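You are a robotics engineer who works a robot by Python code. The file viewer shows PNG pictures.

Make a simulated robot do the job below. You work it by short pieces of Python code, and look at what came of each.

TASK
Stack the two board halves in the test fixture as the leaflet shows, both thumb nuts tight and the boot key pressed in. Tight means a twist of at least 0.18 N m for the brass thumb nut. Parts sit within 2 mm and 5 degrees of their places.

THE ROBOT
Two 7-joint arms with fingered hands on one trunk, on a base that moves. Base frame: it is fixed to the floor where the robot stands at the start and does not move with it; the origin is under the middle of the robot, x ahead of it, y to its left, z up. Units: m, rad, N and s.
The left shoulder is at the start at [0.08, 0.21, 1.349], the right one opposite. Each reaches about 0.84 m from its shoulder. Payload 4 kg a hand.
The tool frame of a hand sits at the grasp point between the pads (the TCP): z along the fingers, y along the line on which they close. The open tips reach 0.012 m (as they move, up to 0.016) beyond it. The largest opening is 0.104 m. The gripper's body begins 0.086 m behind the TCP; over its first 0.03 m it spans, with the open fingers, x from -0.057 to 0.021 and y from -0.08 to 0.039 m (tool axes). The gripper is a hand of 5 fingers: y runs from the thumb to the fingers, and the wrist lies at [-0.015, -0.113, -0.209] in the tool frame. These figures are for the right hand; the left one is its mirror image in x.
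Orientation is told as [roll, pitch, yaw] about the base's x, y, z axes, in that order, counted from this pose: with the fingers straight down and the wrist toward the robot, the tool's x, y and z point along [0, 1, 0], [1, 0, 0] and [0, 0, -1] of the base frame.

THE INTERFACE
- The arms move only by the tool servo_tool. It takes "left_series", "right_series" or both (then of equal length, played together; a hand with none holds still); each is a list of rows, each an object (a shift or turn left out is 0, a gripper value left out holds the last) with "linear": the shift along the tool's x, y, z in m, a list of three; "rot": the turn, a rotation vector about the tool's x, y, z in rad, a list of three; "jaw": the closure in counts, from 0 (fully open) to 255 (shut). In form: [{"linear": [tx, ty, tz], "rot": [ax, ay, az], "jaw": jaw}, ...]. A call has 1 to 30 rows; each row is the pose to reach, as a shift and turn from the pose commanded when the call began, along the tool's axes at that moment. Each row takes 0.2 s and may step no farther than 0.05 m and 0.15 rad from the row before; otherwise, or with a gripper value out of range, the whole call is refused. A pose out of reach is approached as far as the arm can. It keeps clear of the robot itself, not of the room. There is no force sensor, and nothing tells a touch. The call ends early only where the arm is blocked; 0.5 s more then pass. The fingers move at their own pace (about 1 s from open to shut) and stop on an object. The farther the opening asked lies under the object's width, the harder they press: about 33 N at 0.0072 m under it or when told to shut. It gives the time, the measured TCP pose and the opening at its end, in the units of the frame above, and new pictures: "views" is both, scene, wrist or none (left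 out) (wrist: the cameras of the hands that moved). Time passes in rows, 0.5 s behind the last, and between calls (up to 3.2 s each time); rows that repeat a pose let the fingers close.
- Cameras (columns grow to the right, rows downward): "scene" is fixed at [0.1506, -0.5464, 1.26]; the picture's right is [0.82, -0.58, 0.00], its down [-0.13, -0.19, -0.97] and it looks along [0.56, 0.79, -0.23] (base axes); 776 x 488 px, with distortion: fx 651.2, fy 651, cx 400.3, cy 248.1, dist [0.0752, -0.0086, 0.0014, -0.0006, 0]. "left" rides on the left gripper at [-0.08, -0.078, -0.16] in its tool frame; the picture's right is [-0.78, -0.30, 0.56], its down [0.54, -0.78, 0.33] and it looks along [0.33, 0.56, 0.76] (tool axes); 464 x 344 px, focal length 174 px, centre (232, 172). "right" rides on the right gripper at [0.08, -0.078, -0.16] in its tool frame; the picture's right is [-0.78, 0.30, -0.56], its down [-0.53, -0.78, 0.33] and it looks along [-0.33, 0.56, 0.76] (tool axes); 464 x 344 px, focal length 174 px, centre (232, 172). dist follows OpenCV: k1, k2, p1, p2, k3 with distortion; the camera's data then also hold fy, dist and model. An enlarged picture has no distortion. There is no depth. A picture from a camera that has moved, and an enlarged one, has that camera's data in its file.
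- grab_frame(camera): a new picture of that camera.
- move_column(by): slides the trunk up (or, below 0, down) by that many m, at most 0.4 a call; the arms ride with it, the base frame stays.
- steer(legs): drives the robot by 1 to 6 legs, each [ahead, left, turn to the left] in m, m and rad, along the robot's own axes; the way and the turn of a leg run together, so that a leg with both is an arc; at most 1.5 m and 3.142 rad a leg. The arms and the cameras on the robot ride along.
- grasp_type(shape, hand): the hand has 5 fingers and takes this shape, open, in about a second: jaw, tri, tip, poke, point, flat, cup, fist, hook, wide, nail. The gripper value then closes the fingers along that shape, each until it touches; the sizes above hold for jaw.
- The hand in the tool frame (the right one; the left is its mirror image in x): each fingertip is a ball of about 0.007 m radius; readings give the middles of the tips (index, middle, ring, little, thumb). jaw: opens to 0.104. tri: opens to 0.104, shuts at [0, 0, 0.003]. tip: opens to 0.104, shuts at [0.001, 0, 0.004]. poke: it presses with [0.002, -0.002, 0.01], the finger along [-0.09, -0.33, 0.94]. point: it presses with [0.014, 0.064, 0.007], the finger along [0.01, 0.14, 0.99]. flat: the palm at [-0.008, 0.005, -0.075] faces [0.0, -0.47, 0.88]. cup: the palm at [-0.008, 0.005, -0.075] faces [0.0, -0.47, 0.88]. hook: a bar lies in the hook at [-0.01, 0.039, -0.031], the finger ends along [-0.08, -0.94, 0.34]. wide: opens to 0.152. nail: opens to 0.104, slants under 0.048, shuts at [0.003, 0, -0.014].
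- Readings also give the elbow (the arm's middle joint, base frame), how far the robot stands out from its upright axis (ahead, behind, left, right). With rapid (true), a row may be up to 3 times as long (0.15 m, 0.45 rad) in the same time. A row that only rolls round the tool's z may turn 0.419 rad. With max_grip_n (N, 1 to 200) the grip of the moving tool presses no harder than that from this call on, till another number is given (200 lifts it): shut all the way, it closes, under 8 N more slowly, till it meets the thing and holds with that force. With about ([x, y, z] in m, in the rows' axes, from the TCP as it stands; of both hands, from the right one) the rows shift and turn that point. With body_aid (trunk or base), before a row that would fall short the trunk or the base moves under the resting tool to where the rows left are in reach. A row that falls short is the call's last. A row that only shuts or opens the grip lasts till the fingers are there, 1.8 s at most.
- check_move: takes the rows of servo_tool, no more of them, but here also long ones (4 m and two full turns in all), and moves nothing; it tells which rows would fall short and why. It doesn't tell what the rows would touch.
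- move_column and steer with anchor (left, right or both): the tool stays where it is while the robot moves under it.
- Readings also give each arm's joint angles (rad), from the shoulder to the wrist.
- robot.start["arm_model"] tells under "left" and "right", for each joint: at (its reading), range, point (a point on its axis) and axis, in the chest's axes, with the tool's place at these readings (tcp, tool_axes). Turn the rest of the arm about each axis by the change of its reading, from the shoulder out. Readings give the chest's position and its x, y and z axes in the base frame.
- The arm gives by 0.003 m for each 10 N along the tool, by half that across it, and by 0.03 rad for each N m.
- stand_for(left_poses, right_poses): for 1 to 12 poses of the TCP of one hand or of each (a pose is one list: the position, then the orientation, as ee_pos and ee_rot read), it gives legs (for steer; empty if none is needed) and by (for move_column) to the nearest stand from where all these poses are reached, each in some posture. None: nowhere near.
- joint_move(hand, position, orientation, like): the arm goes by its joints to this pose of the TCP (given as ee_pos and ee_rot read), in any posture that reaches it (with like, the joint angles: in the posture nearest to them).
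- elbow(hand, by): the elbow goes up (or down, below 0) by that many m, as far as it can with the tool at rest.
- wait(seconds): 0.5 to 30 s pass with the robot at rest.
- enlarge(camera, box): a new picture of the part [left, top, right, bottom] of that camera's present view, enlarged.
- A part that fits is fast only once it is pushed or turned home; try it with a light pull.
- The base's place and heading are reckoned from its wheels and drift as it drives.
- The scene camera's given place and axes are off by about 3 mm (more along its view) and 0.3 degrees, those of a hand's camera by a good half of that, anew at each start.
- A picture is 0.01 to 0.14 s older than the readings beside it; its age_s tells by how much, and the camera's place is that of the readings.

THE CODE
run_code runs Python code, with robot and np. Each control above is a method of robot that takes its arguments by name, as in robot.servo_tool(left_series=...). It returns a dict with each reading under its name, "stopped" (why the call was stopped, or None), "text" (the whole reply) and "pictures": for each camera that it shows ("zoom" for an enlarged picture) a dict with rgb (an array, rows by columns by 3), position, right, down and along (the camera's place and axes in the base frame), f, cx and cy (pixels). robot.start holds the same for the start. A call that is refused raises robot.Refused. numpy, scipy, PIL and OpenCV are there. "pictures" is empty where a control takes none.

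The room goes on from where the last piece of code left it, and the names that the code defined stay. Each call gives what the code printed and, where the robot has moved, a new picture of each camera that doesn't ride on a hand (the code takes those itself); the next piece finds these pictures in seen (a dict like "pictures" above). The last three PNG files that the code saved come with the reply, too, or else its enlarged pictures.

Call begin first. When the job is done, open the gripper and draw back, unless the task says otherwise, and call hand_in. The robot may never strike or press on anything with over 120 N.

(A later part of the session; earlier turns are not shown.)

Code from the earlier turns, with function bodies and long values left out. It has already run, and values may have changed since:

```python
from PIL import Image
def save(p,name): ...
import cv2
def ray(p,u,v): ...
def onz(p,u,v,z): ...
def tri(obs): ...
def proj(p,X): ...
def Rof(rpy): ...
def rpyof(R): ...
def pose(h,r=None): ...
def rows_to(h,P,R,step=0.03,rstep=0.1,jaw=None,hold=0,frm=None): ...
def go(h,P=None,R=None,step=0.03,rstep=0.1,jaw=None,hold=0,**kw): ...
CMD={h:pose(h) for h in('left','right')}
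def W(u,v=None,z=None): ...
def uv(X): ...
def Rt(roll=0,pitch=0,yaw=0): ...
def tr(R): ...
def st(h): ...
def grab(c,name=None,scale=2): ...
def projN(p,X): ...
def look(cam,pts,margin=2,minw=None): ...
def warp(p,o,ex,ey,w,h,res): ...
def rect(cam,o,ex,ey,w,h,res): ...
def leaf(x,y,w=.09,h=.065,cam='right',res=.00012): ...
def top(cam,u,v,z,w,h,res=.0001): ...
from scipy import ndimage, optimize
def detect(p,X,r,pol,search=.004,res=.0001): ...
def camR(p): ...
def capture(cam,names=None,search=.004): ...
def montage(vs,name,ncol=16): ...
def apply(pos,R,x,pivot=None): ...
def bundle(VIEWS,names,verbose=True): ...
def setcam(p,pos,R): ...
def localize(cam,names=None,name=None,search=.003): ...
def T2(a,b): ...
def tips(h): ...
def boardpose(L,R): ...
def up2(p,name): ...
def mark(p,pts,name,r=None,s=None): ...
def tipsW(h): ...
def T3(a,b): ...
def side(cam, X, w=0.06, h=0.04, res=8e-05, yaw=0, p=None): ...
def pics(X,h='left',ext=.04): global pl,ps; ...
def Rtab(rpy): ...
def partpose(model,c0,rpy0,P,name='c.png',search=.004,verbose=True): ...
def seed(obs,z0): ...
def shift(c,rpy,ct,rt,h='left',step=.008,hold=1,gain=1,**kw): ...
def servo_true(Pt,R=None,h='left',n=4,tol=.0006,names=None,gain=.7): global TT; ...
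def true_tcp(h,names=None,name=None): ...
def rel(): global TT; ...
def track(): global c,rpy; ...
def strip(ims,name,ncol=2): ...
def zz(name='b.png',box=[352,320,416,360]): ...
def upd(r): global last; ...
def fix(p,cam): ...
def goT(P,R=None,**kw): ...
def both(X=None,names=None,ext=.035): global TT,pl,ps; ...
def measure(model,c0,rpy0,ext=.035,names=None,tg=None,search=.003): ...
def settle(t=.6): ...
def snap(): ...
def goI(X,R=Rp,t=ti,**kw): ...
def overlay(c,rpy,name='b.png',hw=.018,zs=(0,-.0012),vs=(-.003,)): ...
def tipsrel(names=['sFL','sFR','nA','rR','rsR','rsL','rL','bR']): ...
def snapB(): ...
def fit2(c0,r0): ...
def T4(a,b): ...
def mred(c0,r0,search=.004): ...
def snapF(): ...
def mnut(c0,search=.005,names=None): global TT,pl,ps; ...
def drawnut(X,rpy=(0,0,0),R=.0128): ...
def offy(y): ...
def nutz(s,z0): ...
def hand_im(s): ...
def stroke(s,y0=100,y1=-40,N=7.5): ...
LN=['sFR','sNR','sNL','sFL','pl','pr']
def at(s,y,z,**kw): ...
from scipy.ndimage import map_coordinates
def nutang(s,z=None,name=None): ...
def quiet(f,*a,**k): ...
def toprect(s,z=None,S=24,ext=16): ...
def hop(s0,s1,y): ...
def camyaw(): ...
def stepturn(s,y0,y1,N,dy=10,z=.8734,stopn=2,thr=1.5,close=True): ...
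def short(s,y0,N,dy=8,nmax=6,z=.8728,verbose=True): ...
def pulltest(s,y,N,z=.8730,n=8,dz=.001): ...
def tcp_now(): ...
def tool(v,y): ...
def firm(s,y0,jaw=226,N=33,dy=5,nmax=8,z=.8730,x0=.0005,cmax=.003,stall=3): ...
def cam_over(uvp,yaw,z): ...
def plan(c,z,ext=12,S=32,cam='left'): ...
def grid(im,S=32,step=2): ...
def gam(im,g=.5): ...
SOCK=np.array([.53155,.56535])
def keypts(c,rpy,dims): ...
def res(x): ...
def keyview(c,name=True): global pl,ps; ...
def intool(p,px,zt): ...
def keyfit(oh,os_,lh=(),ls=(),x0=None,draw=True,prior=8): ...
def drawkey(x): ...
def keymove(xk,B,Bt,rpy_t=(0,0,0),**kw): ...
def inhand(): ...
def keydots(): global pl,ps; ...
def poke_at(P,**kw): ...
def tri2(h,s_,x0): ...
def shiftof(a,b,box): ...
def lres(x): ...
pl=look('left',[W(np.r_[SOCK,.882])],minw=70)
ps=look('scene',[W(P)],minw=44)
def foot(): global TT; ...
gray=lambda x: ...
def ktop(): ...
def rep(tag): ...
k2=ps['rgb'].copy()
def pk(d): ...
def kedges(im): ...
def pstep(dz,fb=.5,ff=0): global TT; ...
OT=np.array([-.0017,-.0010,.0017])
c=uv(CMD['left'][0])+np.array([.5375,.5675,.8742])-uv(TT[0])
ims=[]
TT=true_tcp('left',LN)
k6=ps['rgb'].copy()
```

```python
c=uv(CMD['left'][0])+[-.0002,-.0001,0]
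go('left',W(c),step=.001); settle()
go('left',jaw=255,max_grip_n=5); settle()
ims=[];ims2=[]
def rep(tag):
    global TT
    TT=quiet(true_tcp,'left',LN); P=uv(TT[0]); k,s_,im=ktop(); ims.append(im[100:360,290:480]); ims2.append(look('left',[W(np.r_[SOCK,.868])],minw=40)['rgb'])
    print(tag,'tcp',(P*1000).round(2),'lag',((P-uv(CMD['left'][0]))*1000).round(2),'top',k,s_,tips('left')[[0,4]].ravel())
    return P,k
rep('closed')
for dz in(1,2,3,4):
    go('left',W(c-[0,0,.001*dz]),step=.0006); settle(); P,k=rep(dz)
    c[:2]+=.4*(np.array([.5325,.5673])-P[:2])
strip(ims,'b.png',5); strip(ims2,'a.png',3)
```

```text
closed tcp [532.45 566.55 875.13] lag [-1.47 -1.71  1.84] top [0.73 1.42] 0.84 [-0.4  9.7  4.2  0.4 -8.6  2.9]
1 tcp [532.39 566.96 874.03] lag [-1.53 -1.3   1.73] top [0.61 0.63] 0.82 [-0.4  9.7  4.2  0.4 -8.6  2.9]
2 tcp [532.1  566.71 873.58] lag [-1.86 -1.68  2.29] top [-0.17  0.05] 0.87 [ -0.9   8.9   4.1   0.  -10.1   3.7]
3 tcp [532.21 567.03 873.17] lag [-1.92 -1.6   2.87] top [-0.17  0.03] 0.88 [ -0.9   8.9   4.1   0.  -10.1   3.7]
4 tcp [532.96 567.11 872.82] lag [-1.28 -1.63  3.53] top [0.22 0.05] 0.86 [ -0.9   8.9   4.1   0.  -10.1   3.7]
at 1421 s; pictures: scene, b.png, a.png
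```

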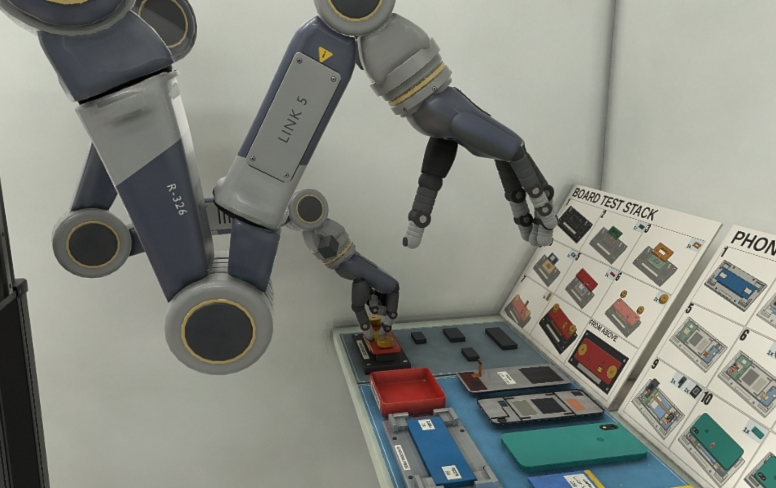

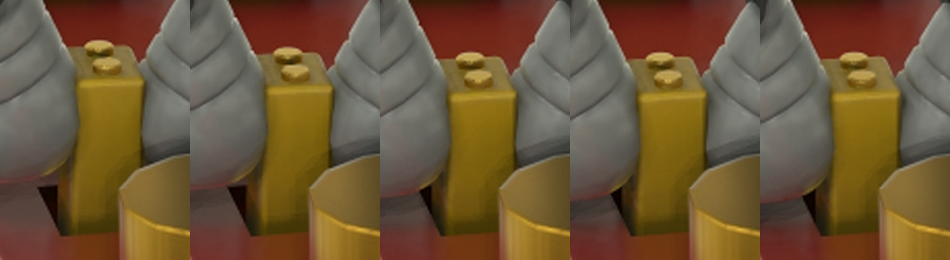

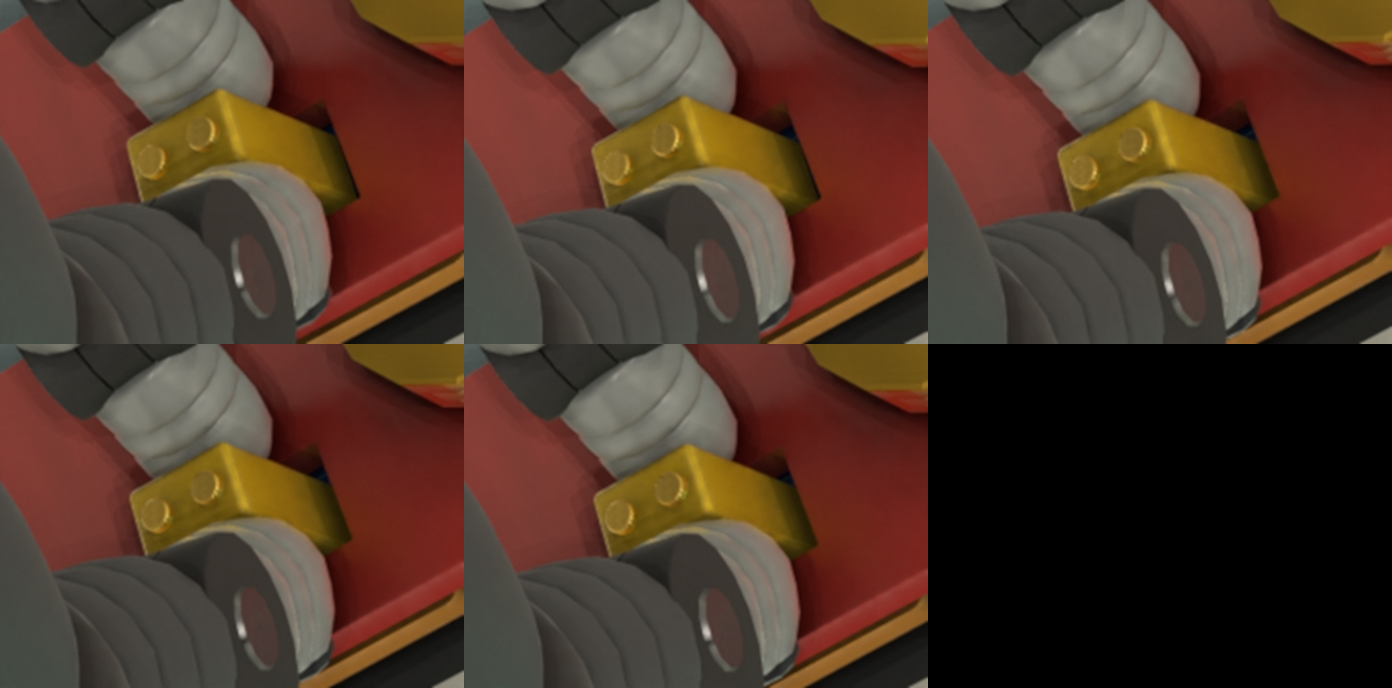

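```python
keyview(np.r_[SOCK,.873]); drawkey(np.r_[SOCK*1000,874.9,0,0,0])
```

```text
at 1421 s; pictures: a.png, b.png
```

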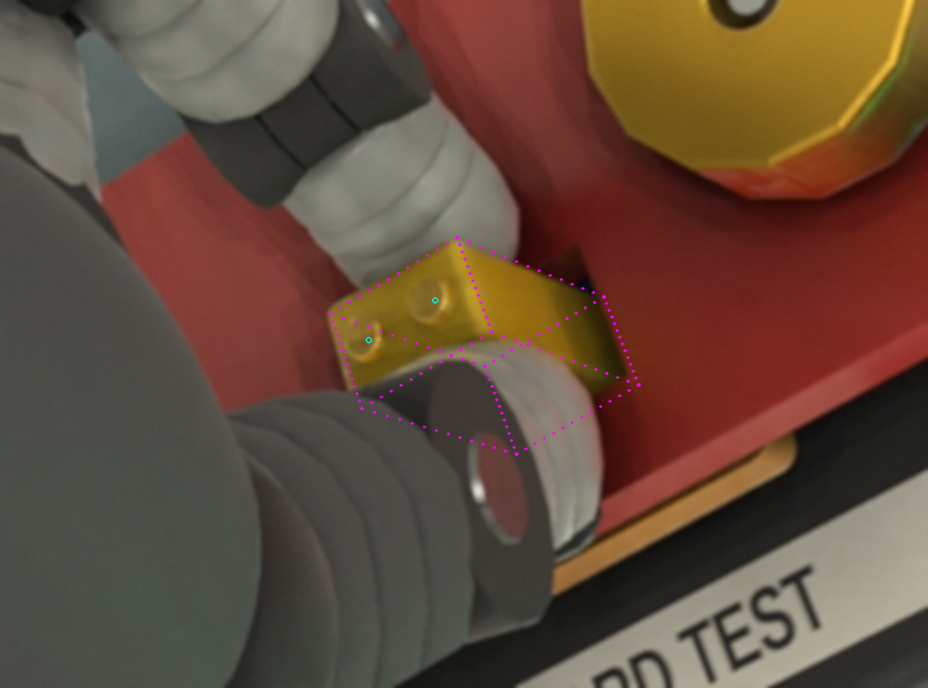

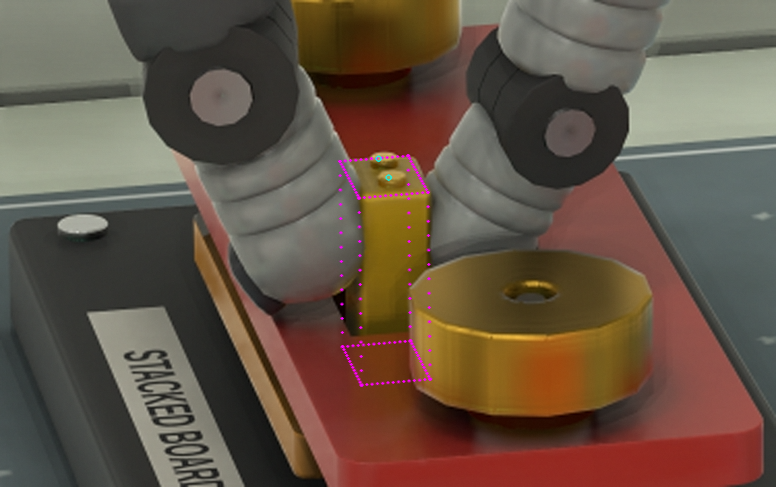

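```python
ims=[];ims2=[]
c[:2]+=[-.0002,-.0005]
for dz in(5,6,7):
    go('left',W(c-[0,0,.001*dz]),step=.0006); settle(); P,k=rep(dz)
strip(ims,'c.png',3)
keyview(np.r_[SOCK,.873]); drawkey(np.r_[SOCK*1000,874.9,0,0,0])
```

```text
5 tcp [532.87 566.96 872.71] lag [-0.98 -1.35  4.42] top [0.21 0.02] 0.9 [ -0.9   8.9   4.1   0.  -10.1   3.7]
6 tcp [532.68 566.94 872.39] lag [-1.17 -1.37  5.1 ] top [ 0.09 -0.  ] 0.89 [ -0.9   8.9   4.1   0.  -10.1   3.7]
7 tcp [532.92 566.97 872.36] lag [-0.93 -1.35  6.07] top [ 0.15 -0.  ] 0.9 [ -1.2   7.2   3.4   0.  -10.1   3.7]
at 1424 s; pictures: scene, c.png, a.png, b.png
```

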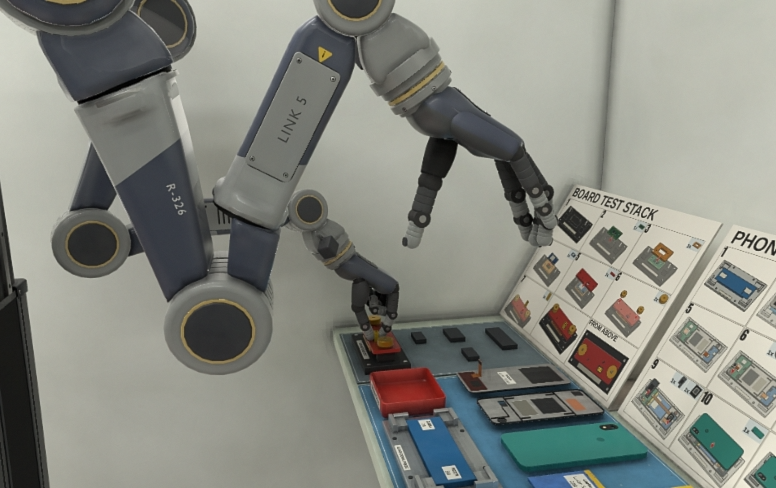

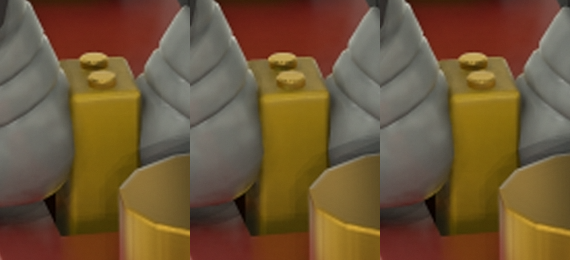

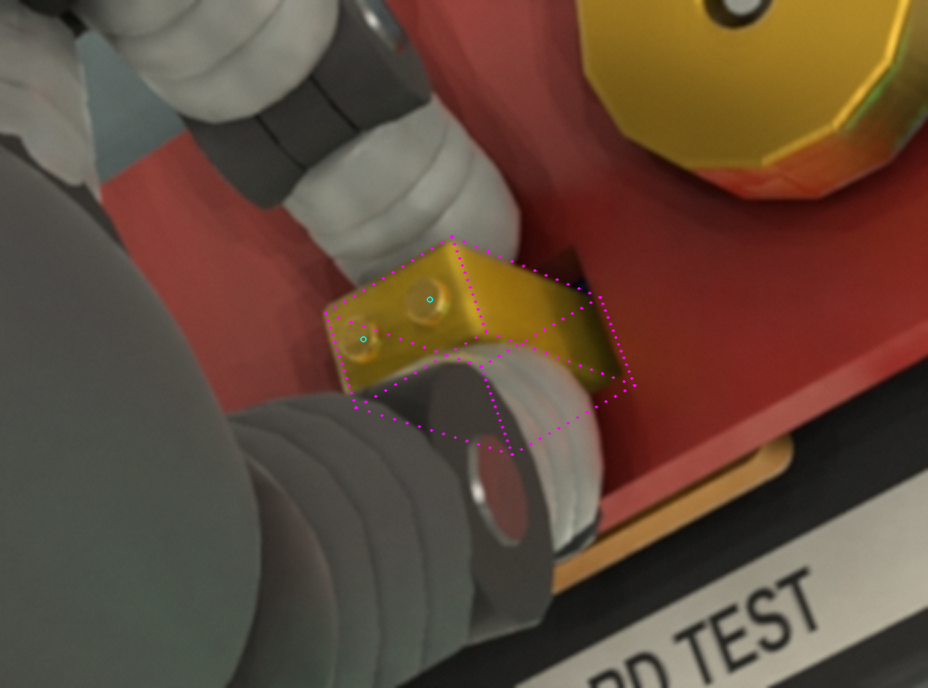

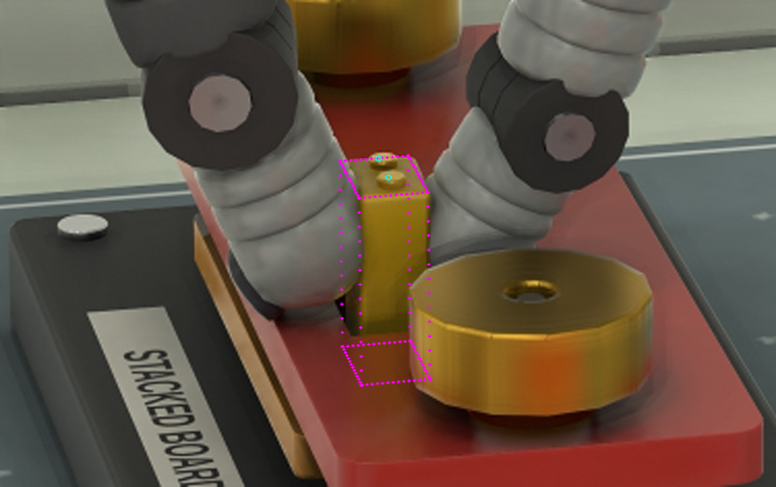

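```python
ims=[];ims2=[]
for dz in(5,3.5,2.5,2,1.5,1,.5,0,-.5):
    go('left',W(c-[0,0,.001*dz]),step=.0006); settle(); P,k=rep(dz)
    if k[1]>1.2: break
strip(ims,'c.png',9)
```

```text
5 tcp [532.97 567.04 872.8 ] lag [-0.88 -1.27  4.51] top [0.04 0.  ] 0.89 [ -1.2   7.2   3.4   0.  -10.1   3.7]
3.5 tcp [532.41 567.08 873.19] lag [-1.45 -1.23  3.4 ] top [-0.1  0. ] 0.9 [ -0.9   8.9   5.1   0.  -10.1   3.7]
2.5 tcp [532.37 566.91 873.48] lag [-1.48 -1.4   2.69] top [-0.15  0.01] 0.89 [ -0.9   8.9   5.1   0.  -10.1   3.7]
2 tcp [531.31 567.23 872.8 ] lag [-2.55 -1.09  1.51] top [-0.74  0.01] 0.83 [-1.   7.8  3.7 -0.8 -7.8  3.5]
1.5 tcp [531.28 567.32 873.33] lag [-2.57 -0.99  1.54] top [-0.76  0.38] 0.8 [-1.   7.8  3.7 -0.8 -7.8  3.5]
1 tcp [531.29 567.32 873.33] lag [-2.56 -0.99  1.03] top [-0.76  0.38] 0.8 [-1.   7.8  3.7 -0.8 -7.8  3.5]
0.5 tcp [532.12 567.27 873.58] lag [-1.73 -1.05  0.79] top [-0.11  0.51] 0.81 [-1.   7.8  3.7 -0.8 -7.8  3.5]
0 tcp [532.21 567.55 874.45] lag [-1.65 -0.76  1.16] top [-0.15  0.66] 0.8 [-1.   7.8  3.7 -0.8 -7.8  3.5]
-0.5 tcp [532.19 567.67 874.82] lag [-1.67 -0.64  1.03] top [-0.17  0.67] 0.8 [-1.   7.8  3.7 -0.8 -7.8  3.5]
at 1435 s; pictures: scene, c.png
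```

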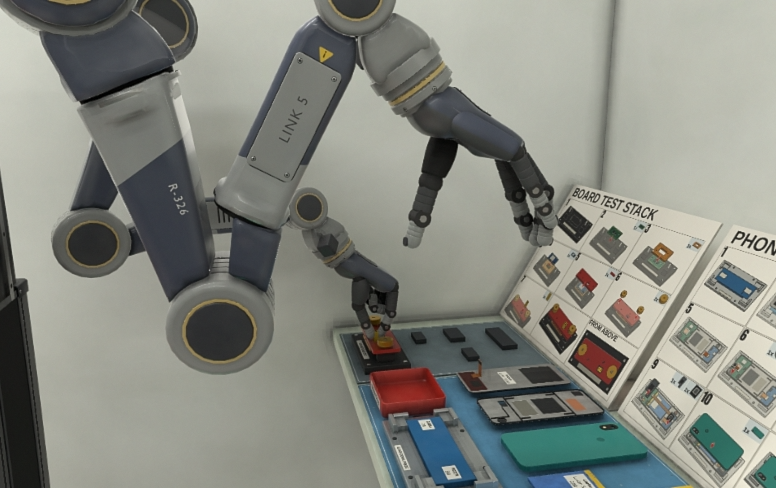

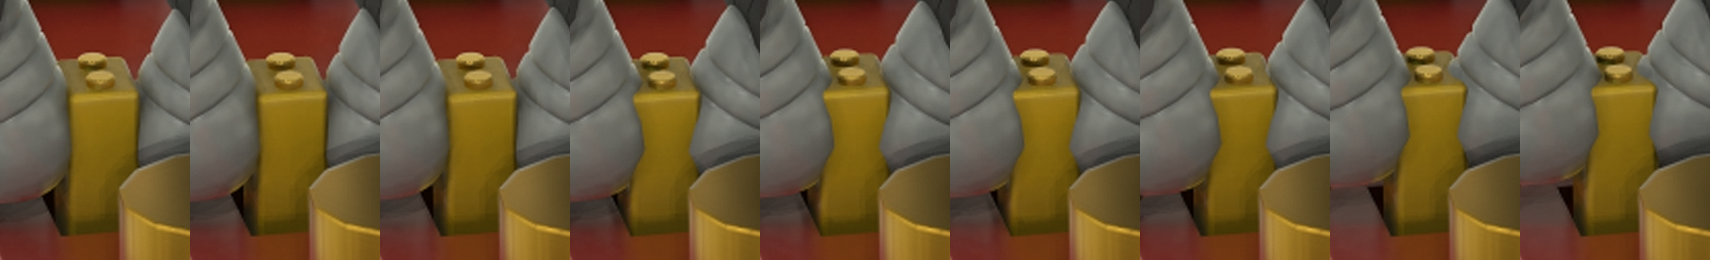

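```python
ims=[];ims2=[]
go('left',W(c-[0,0,.0003]),step=.0005); settle(); rep('neutral')
go('left',jaw=215,hold=2); settle(); rep('open')
keyview(np.r_[SOCK,.873]); k7=ps['rgb'].copy(); print(kedges(k7),'k2',kedges(k2),shiftof(k2,k7,(345,145,430,215))); drawkey(np.r_[SOCK*1000,874.9,0,0,0])
strip([k2[100:360,290:480]]+ims,'c.png',3)
```

```text
neutral tcp [532.21 567.68 874.8 ] lag [-1.65 -0.64  1.8 ] top [-0.14  0.67] 0.8 [-1.   7.8  3.7 -0.8 -7.8  3.5]
open tcp [532.02 566.92 874.47] lag [-1.83 -1.4   1.48] top [ 0.04 -0.02] 0.95 [  0.2  15.1   4.3   0.1 -16.    3.2]
[343.32 430.15 344.07 200.04] k2 [343.95 430.2  344.92 201.92] (array([-0.25, -1.33], dtype=float32), 0.994)
at 1439 s; pictures: scene, a.png, b.png, c.png
```

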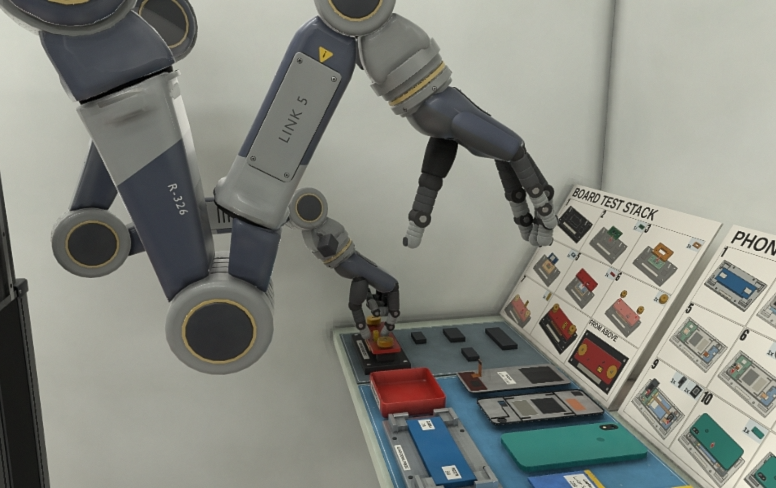

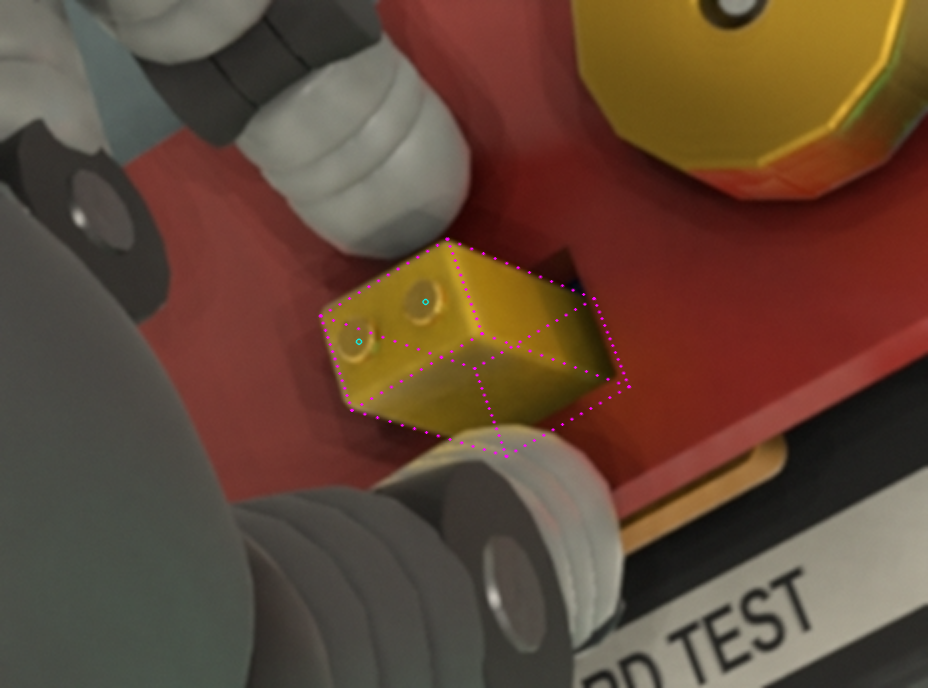

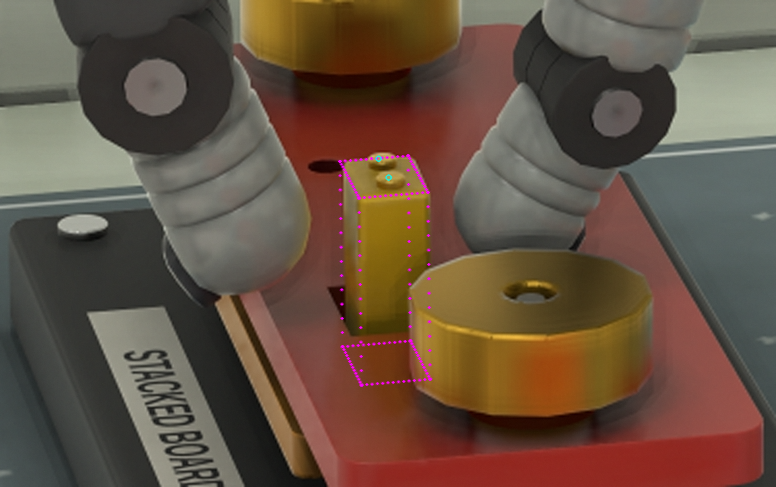

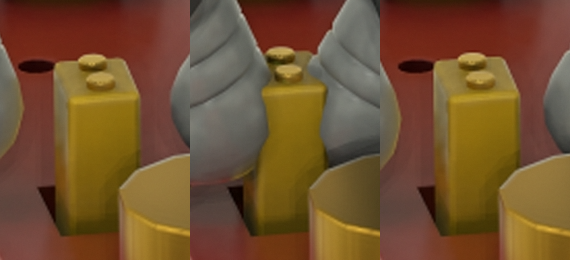

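```python
def edge_obs(p,x,zs,side,w=1.3):
    # silhouette of the rounded block; side +1/-1
    Rm=Rtab(x[2:5]); cam=uv(np.array(p['position']))*1000; F=np.r_[x[:2],853.3]
    G=cv2.GaussianBlur(p['rgb'][...,1].astype(np.float32),(0,0),.8); out=[]
    for z in zs:
        Pm,n=sil(x,cam,z,side); ts=np.arange(-w,w+1e-9,.05); prof=0
        for dz in(-.4,0,.4):
            q=projN(p,np.array([W((Pm+n*t+Rm[:,2]*dz)/1000) for t in ts])); prof=prof+map_coordinates(G,[q[:,1]-.5,q[:,0]-.5],order=1)/3
        d=-np.gradient(prof); i=d.argmax(); ww=np.clip(d-.4*d[i],0,None)*(np.abs(ts-ts[i])<.4)
        if d[i]>2: out.append((cam,z,side,Pm+n*(ww*ts).sum()/ww.sum()))
    return out
def sil(x,cam,z,side,r=.6):
    Rm=Rtab(x[2:5]); C=np.r_[x[:2],853.3]+Rm[:,2]*(z-853.3)
    n=np.cross(Rm[:,2],C-cam); n=side*n/np.linalg.norm(n); l=Rm.T@n
    Pm=C+Rm@np.array([np.sign(l[0])*(3.8-r),np.sign(l[1])*(5.8-r),0])+n*r
    n=np.cross(Rm[:,2],Pm-cam); n=side*n/np.linalg.norm(n)
    return Pm,n
XK=np.r_[SOCK*1000,0,0,0.]
def ktrack(draw=False,x0=None):
    global pl,ps,TT,XK
    TT=quiet(true_tcp,'left',LN); keyview(np.r_[SOCK,.873],False); x=(XK if x0 is None else x0).copy()
    for w in(1.3,.7):
        O=edge_obs(ps,x,np.arange(862,872,1.),1,w)+edge_obs(ps,x,np.arange(867,872.1,1.),-1,w)+edge_obs(pl,x,np.arange(862,873,1.),1,w)+edge_obs(pl,x,np.arange(862,873,1.),-1,w)
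        def r(y):
            o=[]
            for cam,z,side,Q in O:
                Pm,n=sil(y,cam,z,side); o.append((Q-Pm)@n/.04)
            return np.r_[o,y[2:5]/[2,2,4]]
        f=optimize.least_squares(r,x,loss='soft_l1'); x=f.x
    XK=x
    if draw:
        for p,name,sc in((pl,'a.png',2),(ps,'b.png',1)):
            im=cv2.resize(p['rgb'],None,fx=sc,fy=sc,interpolation=cv2.INTER_CUBIC).copy()
            for cam,z,side,Q in O:
                if np.allclose(cam,uv(np.array(p['position']))*1000):
                    q=projN(p,W(Q/1000))*sc-.5; cv2.circle(im,tuple((q*16).astype(int)),20,(0,255,255),-1,cv2.LINE_AA,4)
            Image.fromarray(im).save(name)
    mid=x[:2]+Rtab(x[2:5])[:2,2]*14
    return np.r_[x[:2]-SOCK*1000,mid-SOCK*1000,x[2:5],np.median(np.abs(f.fun[:-3]))*.04].round(2)
go('left',W(uv(CMD['left'][0])+[0,0,.02]),step=.003)
go('left',W([.533,.567,.935]),Rt(0,0,0),step=.01)
r=upd(robot.grasp_type(shape='poke',hand='left'))
go('left',jaw=255,max_grip_n=200)
OP=np.array([-.0033,-.0025,.0008])
poke_at(np.r_[SOCK,.915],step=.005,rstep=.05)
poke_at(np.r_[SOCK,.880],step=.005); settle()
print('foot du,dv | mid du,dv | rpy | err'); print(ktrack(True)); print(ktrack()); print('tcp',uv(TT[0])*1000,tips('left')[0],kedges(ps['rgb']))
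```

```text
foot du,dv | mid du,dv | rpy | err
[ 0.39  0.85  0.34  0.32  2.2  -0.24  0.45  0.05]
[ 0.4   0.86  0.34  0.32  2.22 -0.25  0.46  0.05]
tcp [531.782  570.066  891.2066] [-1.1  0.6  2.8] [343.35 430.14 344.09 199.99]
at 1448 s; pictures: scene, a.png, b.png
```

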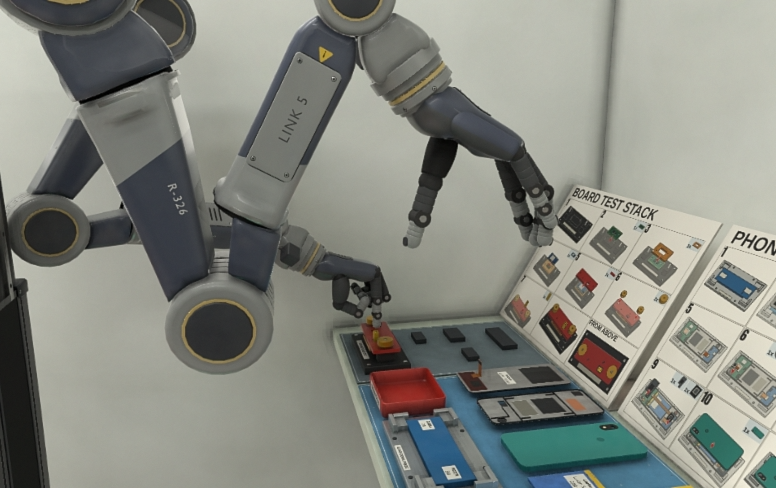

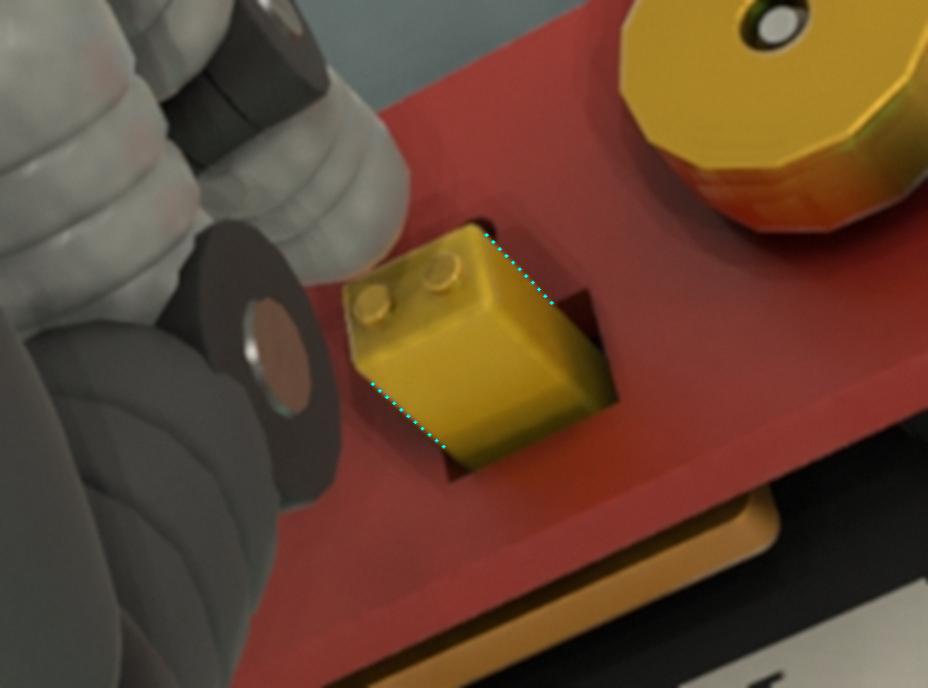

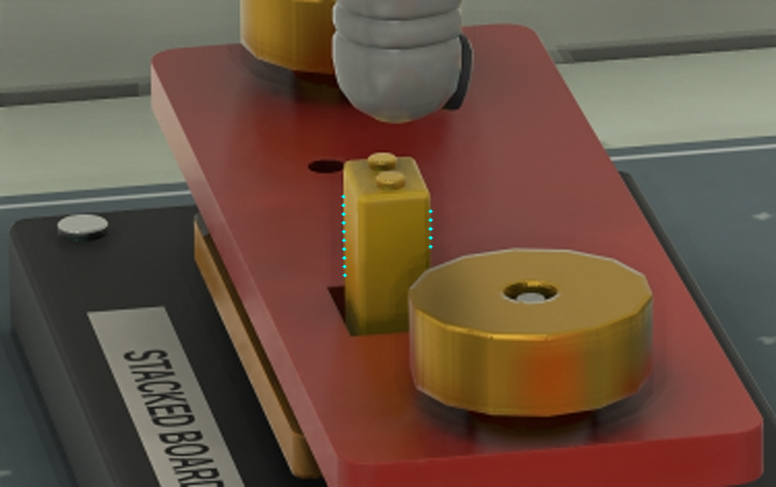

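```python
ball,e=tri2((313,186),(397,59),np.array([532,565,887.])); print(ball,e)
c=uv(CMD['left'][0]); c[:2]+=(SOCK+[.0003,.0002]-ball[:2]/1000)
print('shift',(SOCK+[.0003,.0002])*1000-ball[:2])
ims=[]
def pstep(dz,du=0,dv=0):
    c[0]+=du/1000; c[1]+=dv/1000
    go('left',W(c-[0,0,dz*.001]),step=.0007); settle()
    k=ktrack(); P=uv(TT[0]); ims.append(ps['rgb'][100:360,290:480])
    print(dz,'tcp',(P*1000).round(2),'lag',((P-uv(CMD['left'][0]))*1000).round(2),'key',k[2:7],'T',kedges(ps['rgb'])[3],tips('left')[0])
    return k
go('left',W(c-[0,0,.004]),step=.002)
for dz in(5.5,7,8,9,10,11): pstep(dz)
strip(ims,'c.png',6)
```

```text
[533.2958 565.8798 888.1708] 0.38377762990313613
shift [-1.4458 -0.3298]
5.5 tcp [531.18 569.75 885.6 ] lag [-0.84 -0.7   2.03] key [ 0.34  0.29  2.41 -0.27  0.43] T 200.21 [-1.1  0.6  2.8]
7 tcp [530.4  569.76 884.36] lag [-1.63 -0.68  2.28] key [ 0.33  0.3   2.44 -0.26  0.42] T 200.12 [-1.1  0.6  2.8]
8 tcp [530.32 569.4  883.54] lag [-1.7  -1.04  2.46] key [-0.29  0.2   0.89  0.2  -0.4 ] T 200.45 [-2.   0.   2.1]
9 tcp [530.14 569.42 882.83] lag [-1.89 -1.03  2.76] key [-0.21  0.16  1.48  0.29  0.12] T 202.0 [-2.4  0.5  2.9]
10 tcp [530.25 569.44 882.92] lag [-1.78 -1.    3.85] key [-0.3   0.17  1.64  0.34 -0.45] T 202.11 [-2.4  0.5  2.9]
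11 tcp [530.2  569.05 882.48] lag [-1.82 -1.39  4.41] key [-0.34  0.03  2.3  -0.59  0.14] T 202.63 [-2.4  0.5  2.9]
at 1457 s; pictures: scene, c.png
```

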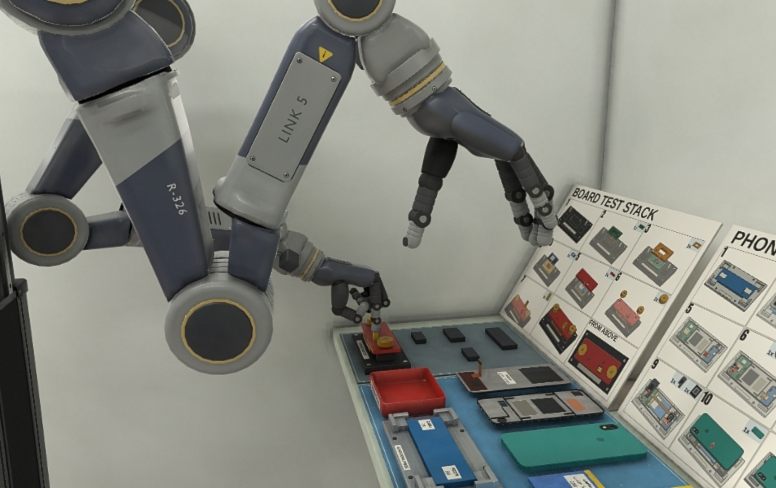

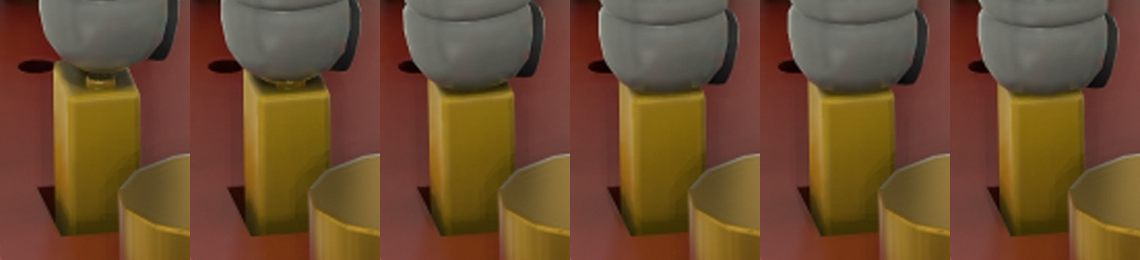

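```python
ims=[]
k=pstep(12,.3,0)
for dz in(13,13.5,14,14):
    k=pstep(dz,np.clip(-.9*k[2],-.5,.5),np.clip(-.9*k[3],-.5,.5))
strip(ims,'c.png',6)
```

```text
12 tcp [530.44 569.45 882.28] lag [-1.89 -0.99  5.2 ] key [-0.34  0.12  2.17 -0.83  0.31] T 202.51 [-2.4  0.5  2.9]
13 tcp [531.57 569.65 881.94] lag [-1.06 -0.69  5.86] key [-0.28  0.15  1.78  0.34 -0.21] T 203.87 [-1.8  0.4  3.6]
13.5 tcp [532.63 569.62 882.01] lag [-0.25 -0.58  6.44] key [-0.65  0.16  1.29 -1.24  0.17] T 203.57 [-3.1 -3.7  2. ]
14 tcp [531.82 569.61 881.8 ] lag [-1.56 -0.44  6.72] key [-0.44  0.08  1.71 -0.24  0.28] T 204.45 [-1.9 -0.2  2.3]
14 tcp [532.49 569.72 881.76] lag [-1.28 -0.26  6.68] key [-0.19  0.14  2.   -0.1   0.49] T 204.3 [-2.  0.  3.]
at 1463 s; pictures: scene, c.png
```

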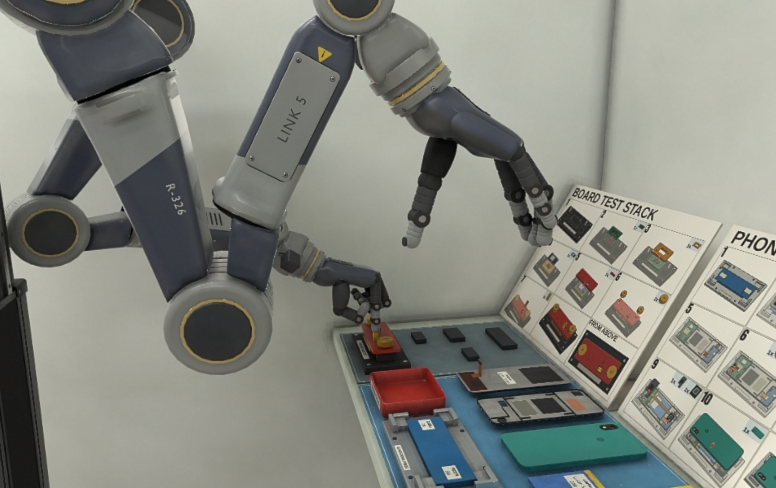

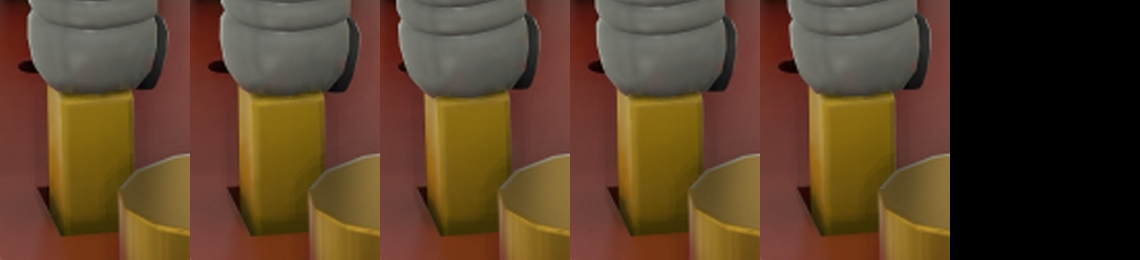

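```python
ims=[]
for dz in(15,16,17,18,19,20):
    k=pstep(dz,np.clip(-.9*k[2],-.5,.5),np.clip(-.9*k[3],-.5,.5))
    if abs(k[2])>1 or abs(k[3])>1: break
strip(ims,'c.png',6); save(look('scene',[W(np.r_[SOCK,.89])],minw=110),'b.png')
```

```text
15 tcp [532.35 569.67 881.75] lag [-1.6  -0.19  7.67] key [ 0.04  0.14  2.06 -0.01  0.2 ] T 203.68 [-2.8  0.3  3.6]
16 tcp [531.8  569.33 881.64] lag [-2.11 -0.4   8.56] key [0.49 0.09 2.66 0.1  0.64] T 204.07 [-1.1  0.4  2.9]
17 tcp [531.52 569.11 881.42] lag [-1.95 -0.54  9.34] key [0.49 0.02 1.78 0.19 0.75] T 204.38 [-2.1  1.9  3.1]
18 tcp [532.67 568.97 881.22] lag [-0.36 -0.66 10.14] key [ 0.21 -0.05  1.23 -0.01  0.66] T 204.04 [-1.6  2.1  3.1]
19 tcp [534.12 569.66 881.51] lag [ 1.28 -0.01 11.43] key [-0.99  0.11  0.71 -1.43 -0.03] T 217.36 [-3.9 -4.   1.2]
20 tcp [534.47 569.53 881.45] lag [ 1.13 -0.05 12.38] key [-0.97  0.13  1.2  -1.08 -0.08] T 204.41 [-2.5 -3.3  2.1]
at 1473 s; pictures: scene, c.png, b.png
```

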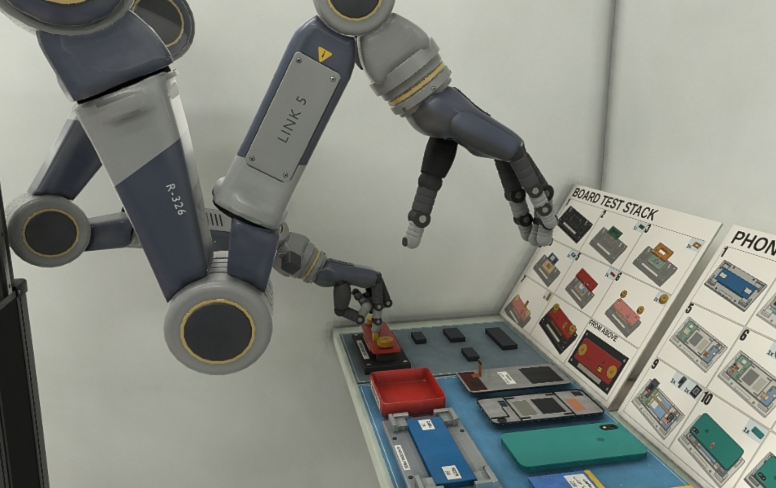

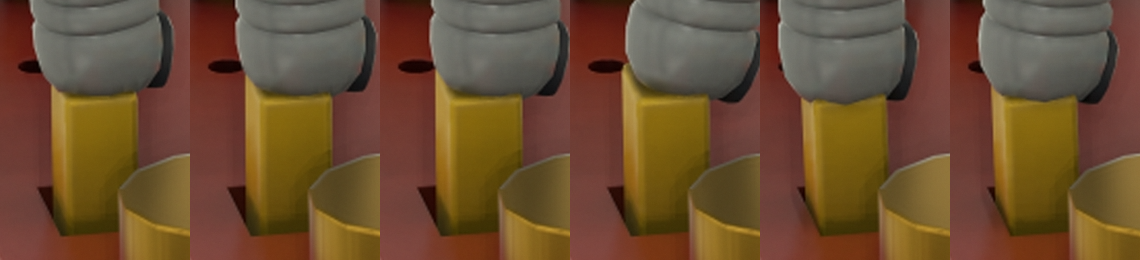

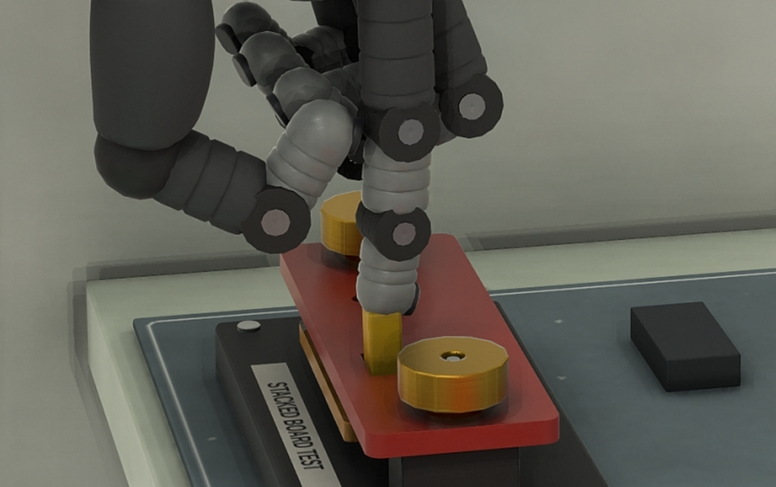

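```python
ims=[]
for dz in(18,16,14,12.5,11,10,9,8.3,7.5,6.5):
    k=pstep(dz,np.clip(-.6*k[2],-.5,.5),np.clip(-.6*k[3],-.5,.5))
go('left',W(c+[0,0,.002]),step=.002); settle(); print(ktrack(True),kedges(ps['rgb']))
strip(ims,'c.png',10)
```

```text
18 tcp [535.13 569.27 881.45] lag [ 1.29 -0.23 10.38] key [-0.92 -0.1   1.63 -1.16  0.12] T 205.0 [-3.3 -3.9  1. ]
16 tcp [534.87 569.4  881.57] lag [ 0.53 -0.16  8.49] key [-1.03 -0.08  1.12 -1.04  0.05] T 203.63 [-3.  -3.9  0.8]
14 tcp [534.77 569.47 881.94] lag [-0.07 -0.14  6.86] key [-1.01  0.03  1.07 -0.89  0.02] T 203.74 [-3.4 -2.5  1.4]
12.5 tcp [534.69 569.24 882.3 ] lag [-0.65 -0.35  5.72] key [-1.02 -0.08  1.24 -0.97  0.09] T 203.5 [-3.1 -3.3  1. ]
11 tcp [536.79 569.51 882.33] lag [ 0.95 -0.12  4.25] key [-1.1  -0.06  1.27 -1.29  0.31] T 203.27 [-2.7 -5.   0.7]
10 tcp [536.39 569.52 882.5 ] lag [ 0.05 -0.15  3.42] key [-1.14 -0.02  1.13 -1.55  0.28] T 202.8 [-2.7 -5.   0.7]
9 tcp [536.82 569.47 882.61] lag [-0.02 -0.21  2.53] key [-1.11 -0.11  1.04 -1.13  0.28] T 202.64 [-2.7 -5.   0.7]
8.3 tcp [536.85 569.31 882.99] lag [-0.49 -0.44  2.22] key [-1.09 -0.17  1.29 -1.16  0.26] T 202.47 [-2.7 -5.   0.7]
7.5 tcp [537.26 569.56 883.12] lag [-0.59 -0.3   1.54] key [-1.07 -0.08  1.43 -1.22  0.3 ] T 201.55 [-3.7 -4.8 -0.1]
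6.5 tcp [537.1  568.66 884.41] lag [-1.24 -1.24  1.83] key [-2.79 -1.85  0.45 -1.88  0.01] T 202.15 [-2.   0.3  3.5]
[-2.25 -1.72 -2.52 -1.81  0.37 -1.09  0.    0.02] [347.32 437.6  347.55 202.29]
at 1487 s; pictures: scene, a.png, b.png, c.png
```

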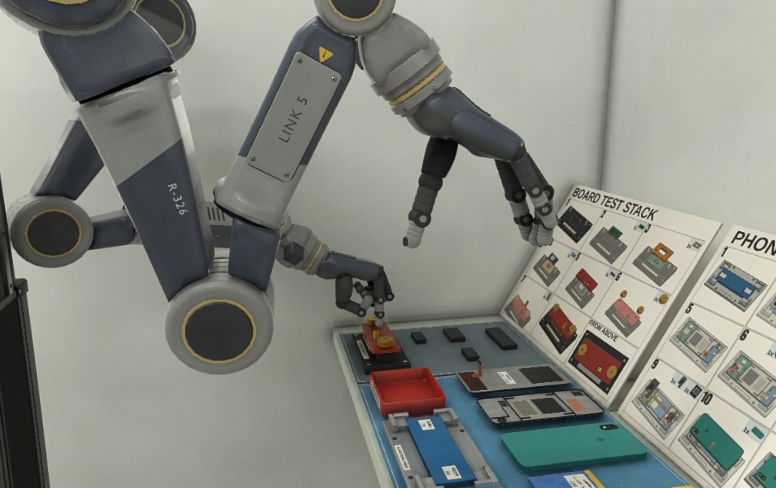

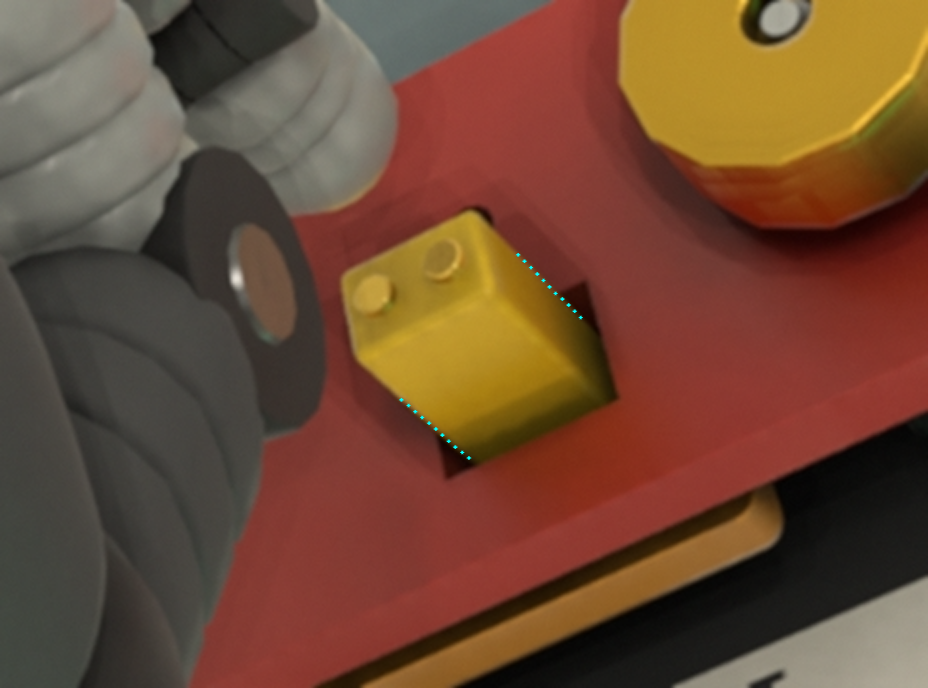

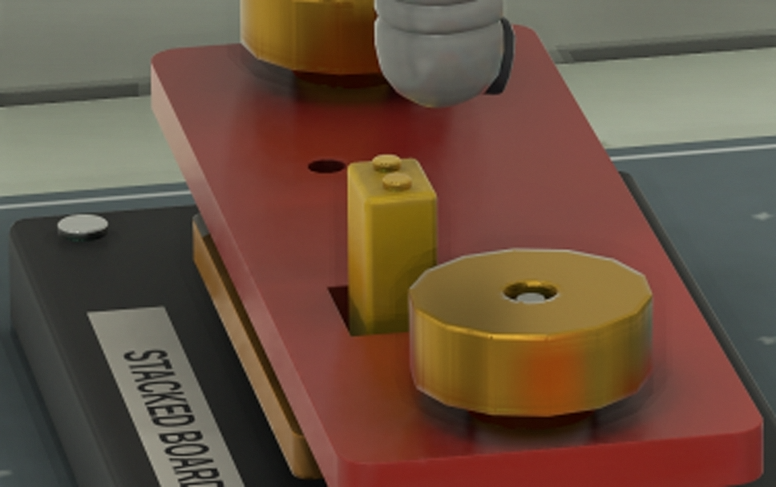

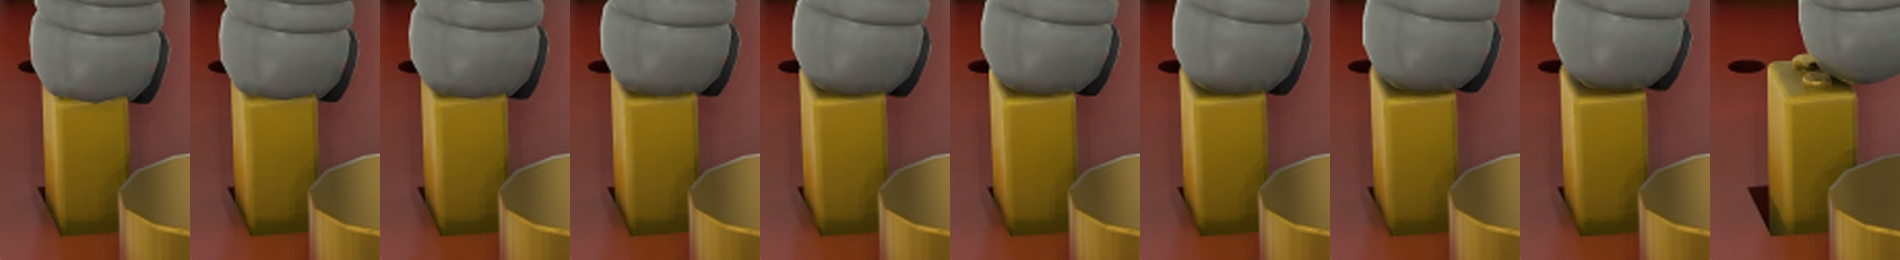

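```python
print(ktrack(True,np.r_[SOCK*1000+[.6,-.4],2,0,0]))
poke_at(np.r_[SOCK,.880],step=.003); settle()
print(ktrack(),uv(TT[0])*1000,tips('left')[0]); up2(pl,'a.png'); save(ps,'b.png')
```

```text
[ 0.56  0.25  0.68 -0.17  1.73  0.45  0.27  0.14]
[ 0.79  0.49  0.87 -0.02  2.1   0.24  2.28  0.09] [532.4102 570.4526 891.4951] [-2.   0.3  3.5]
at 1489 s; pictures: scene, a.png, b.png
```

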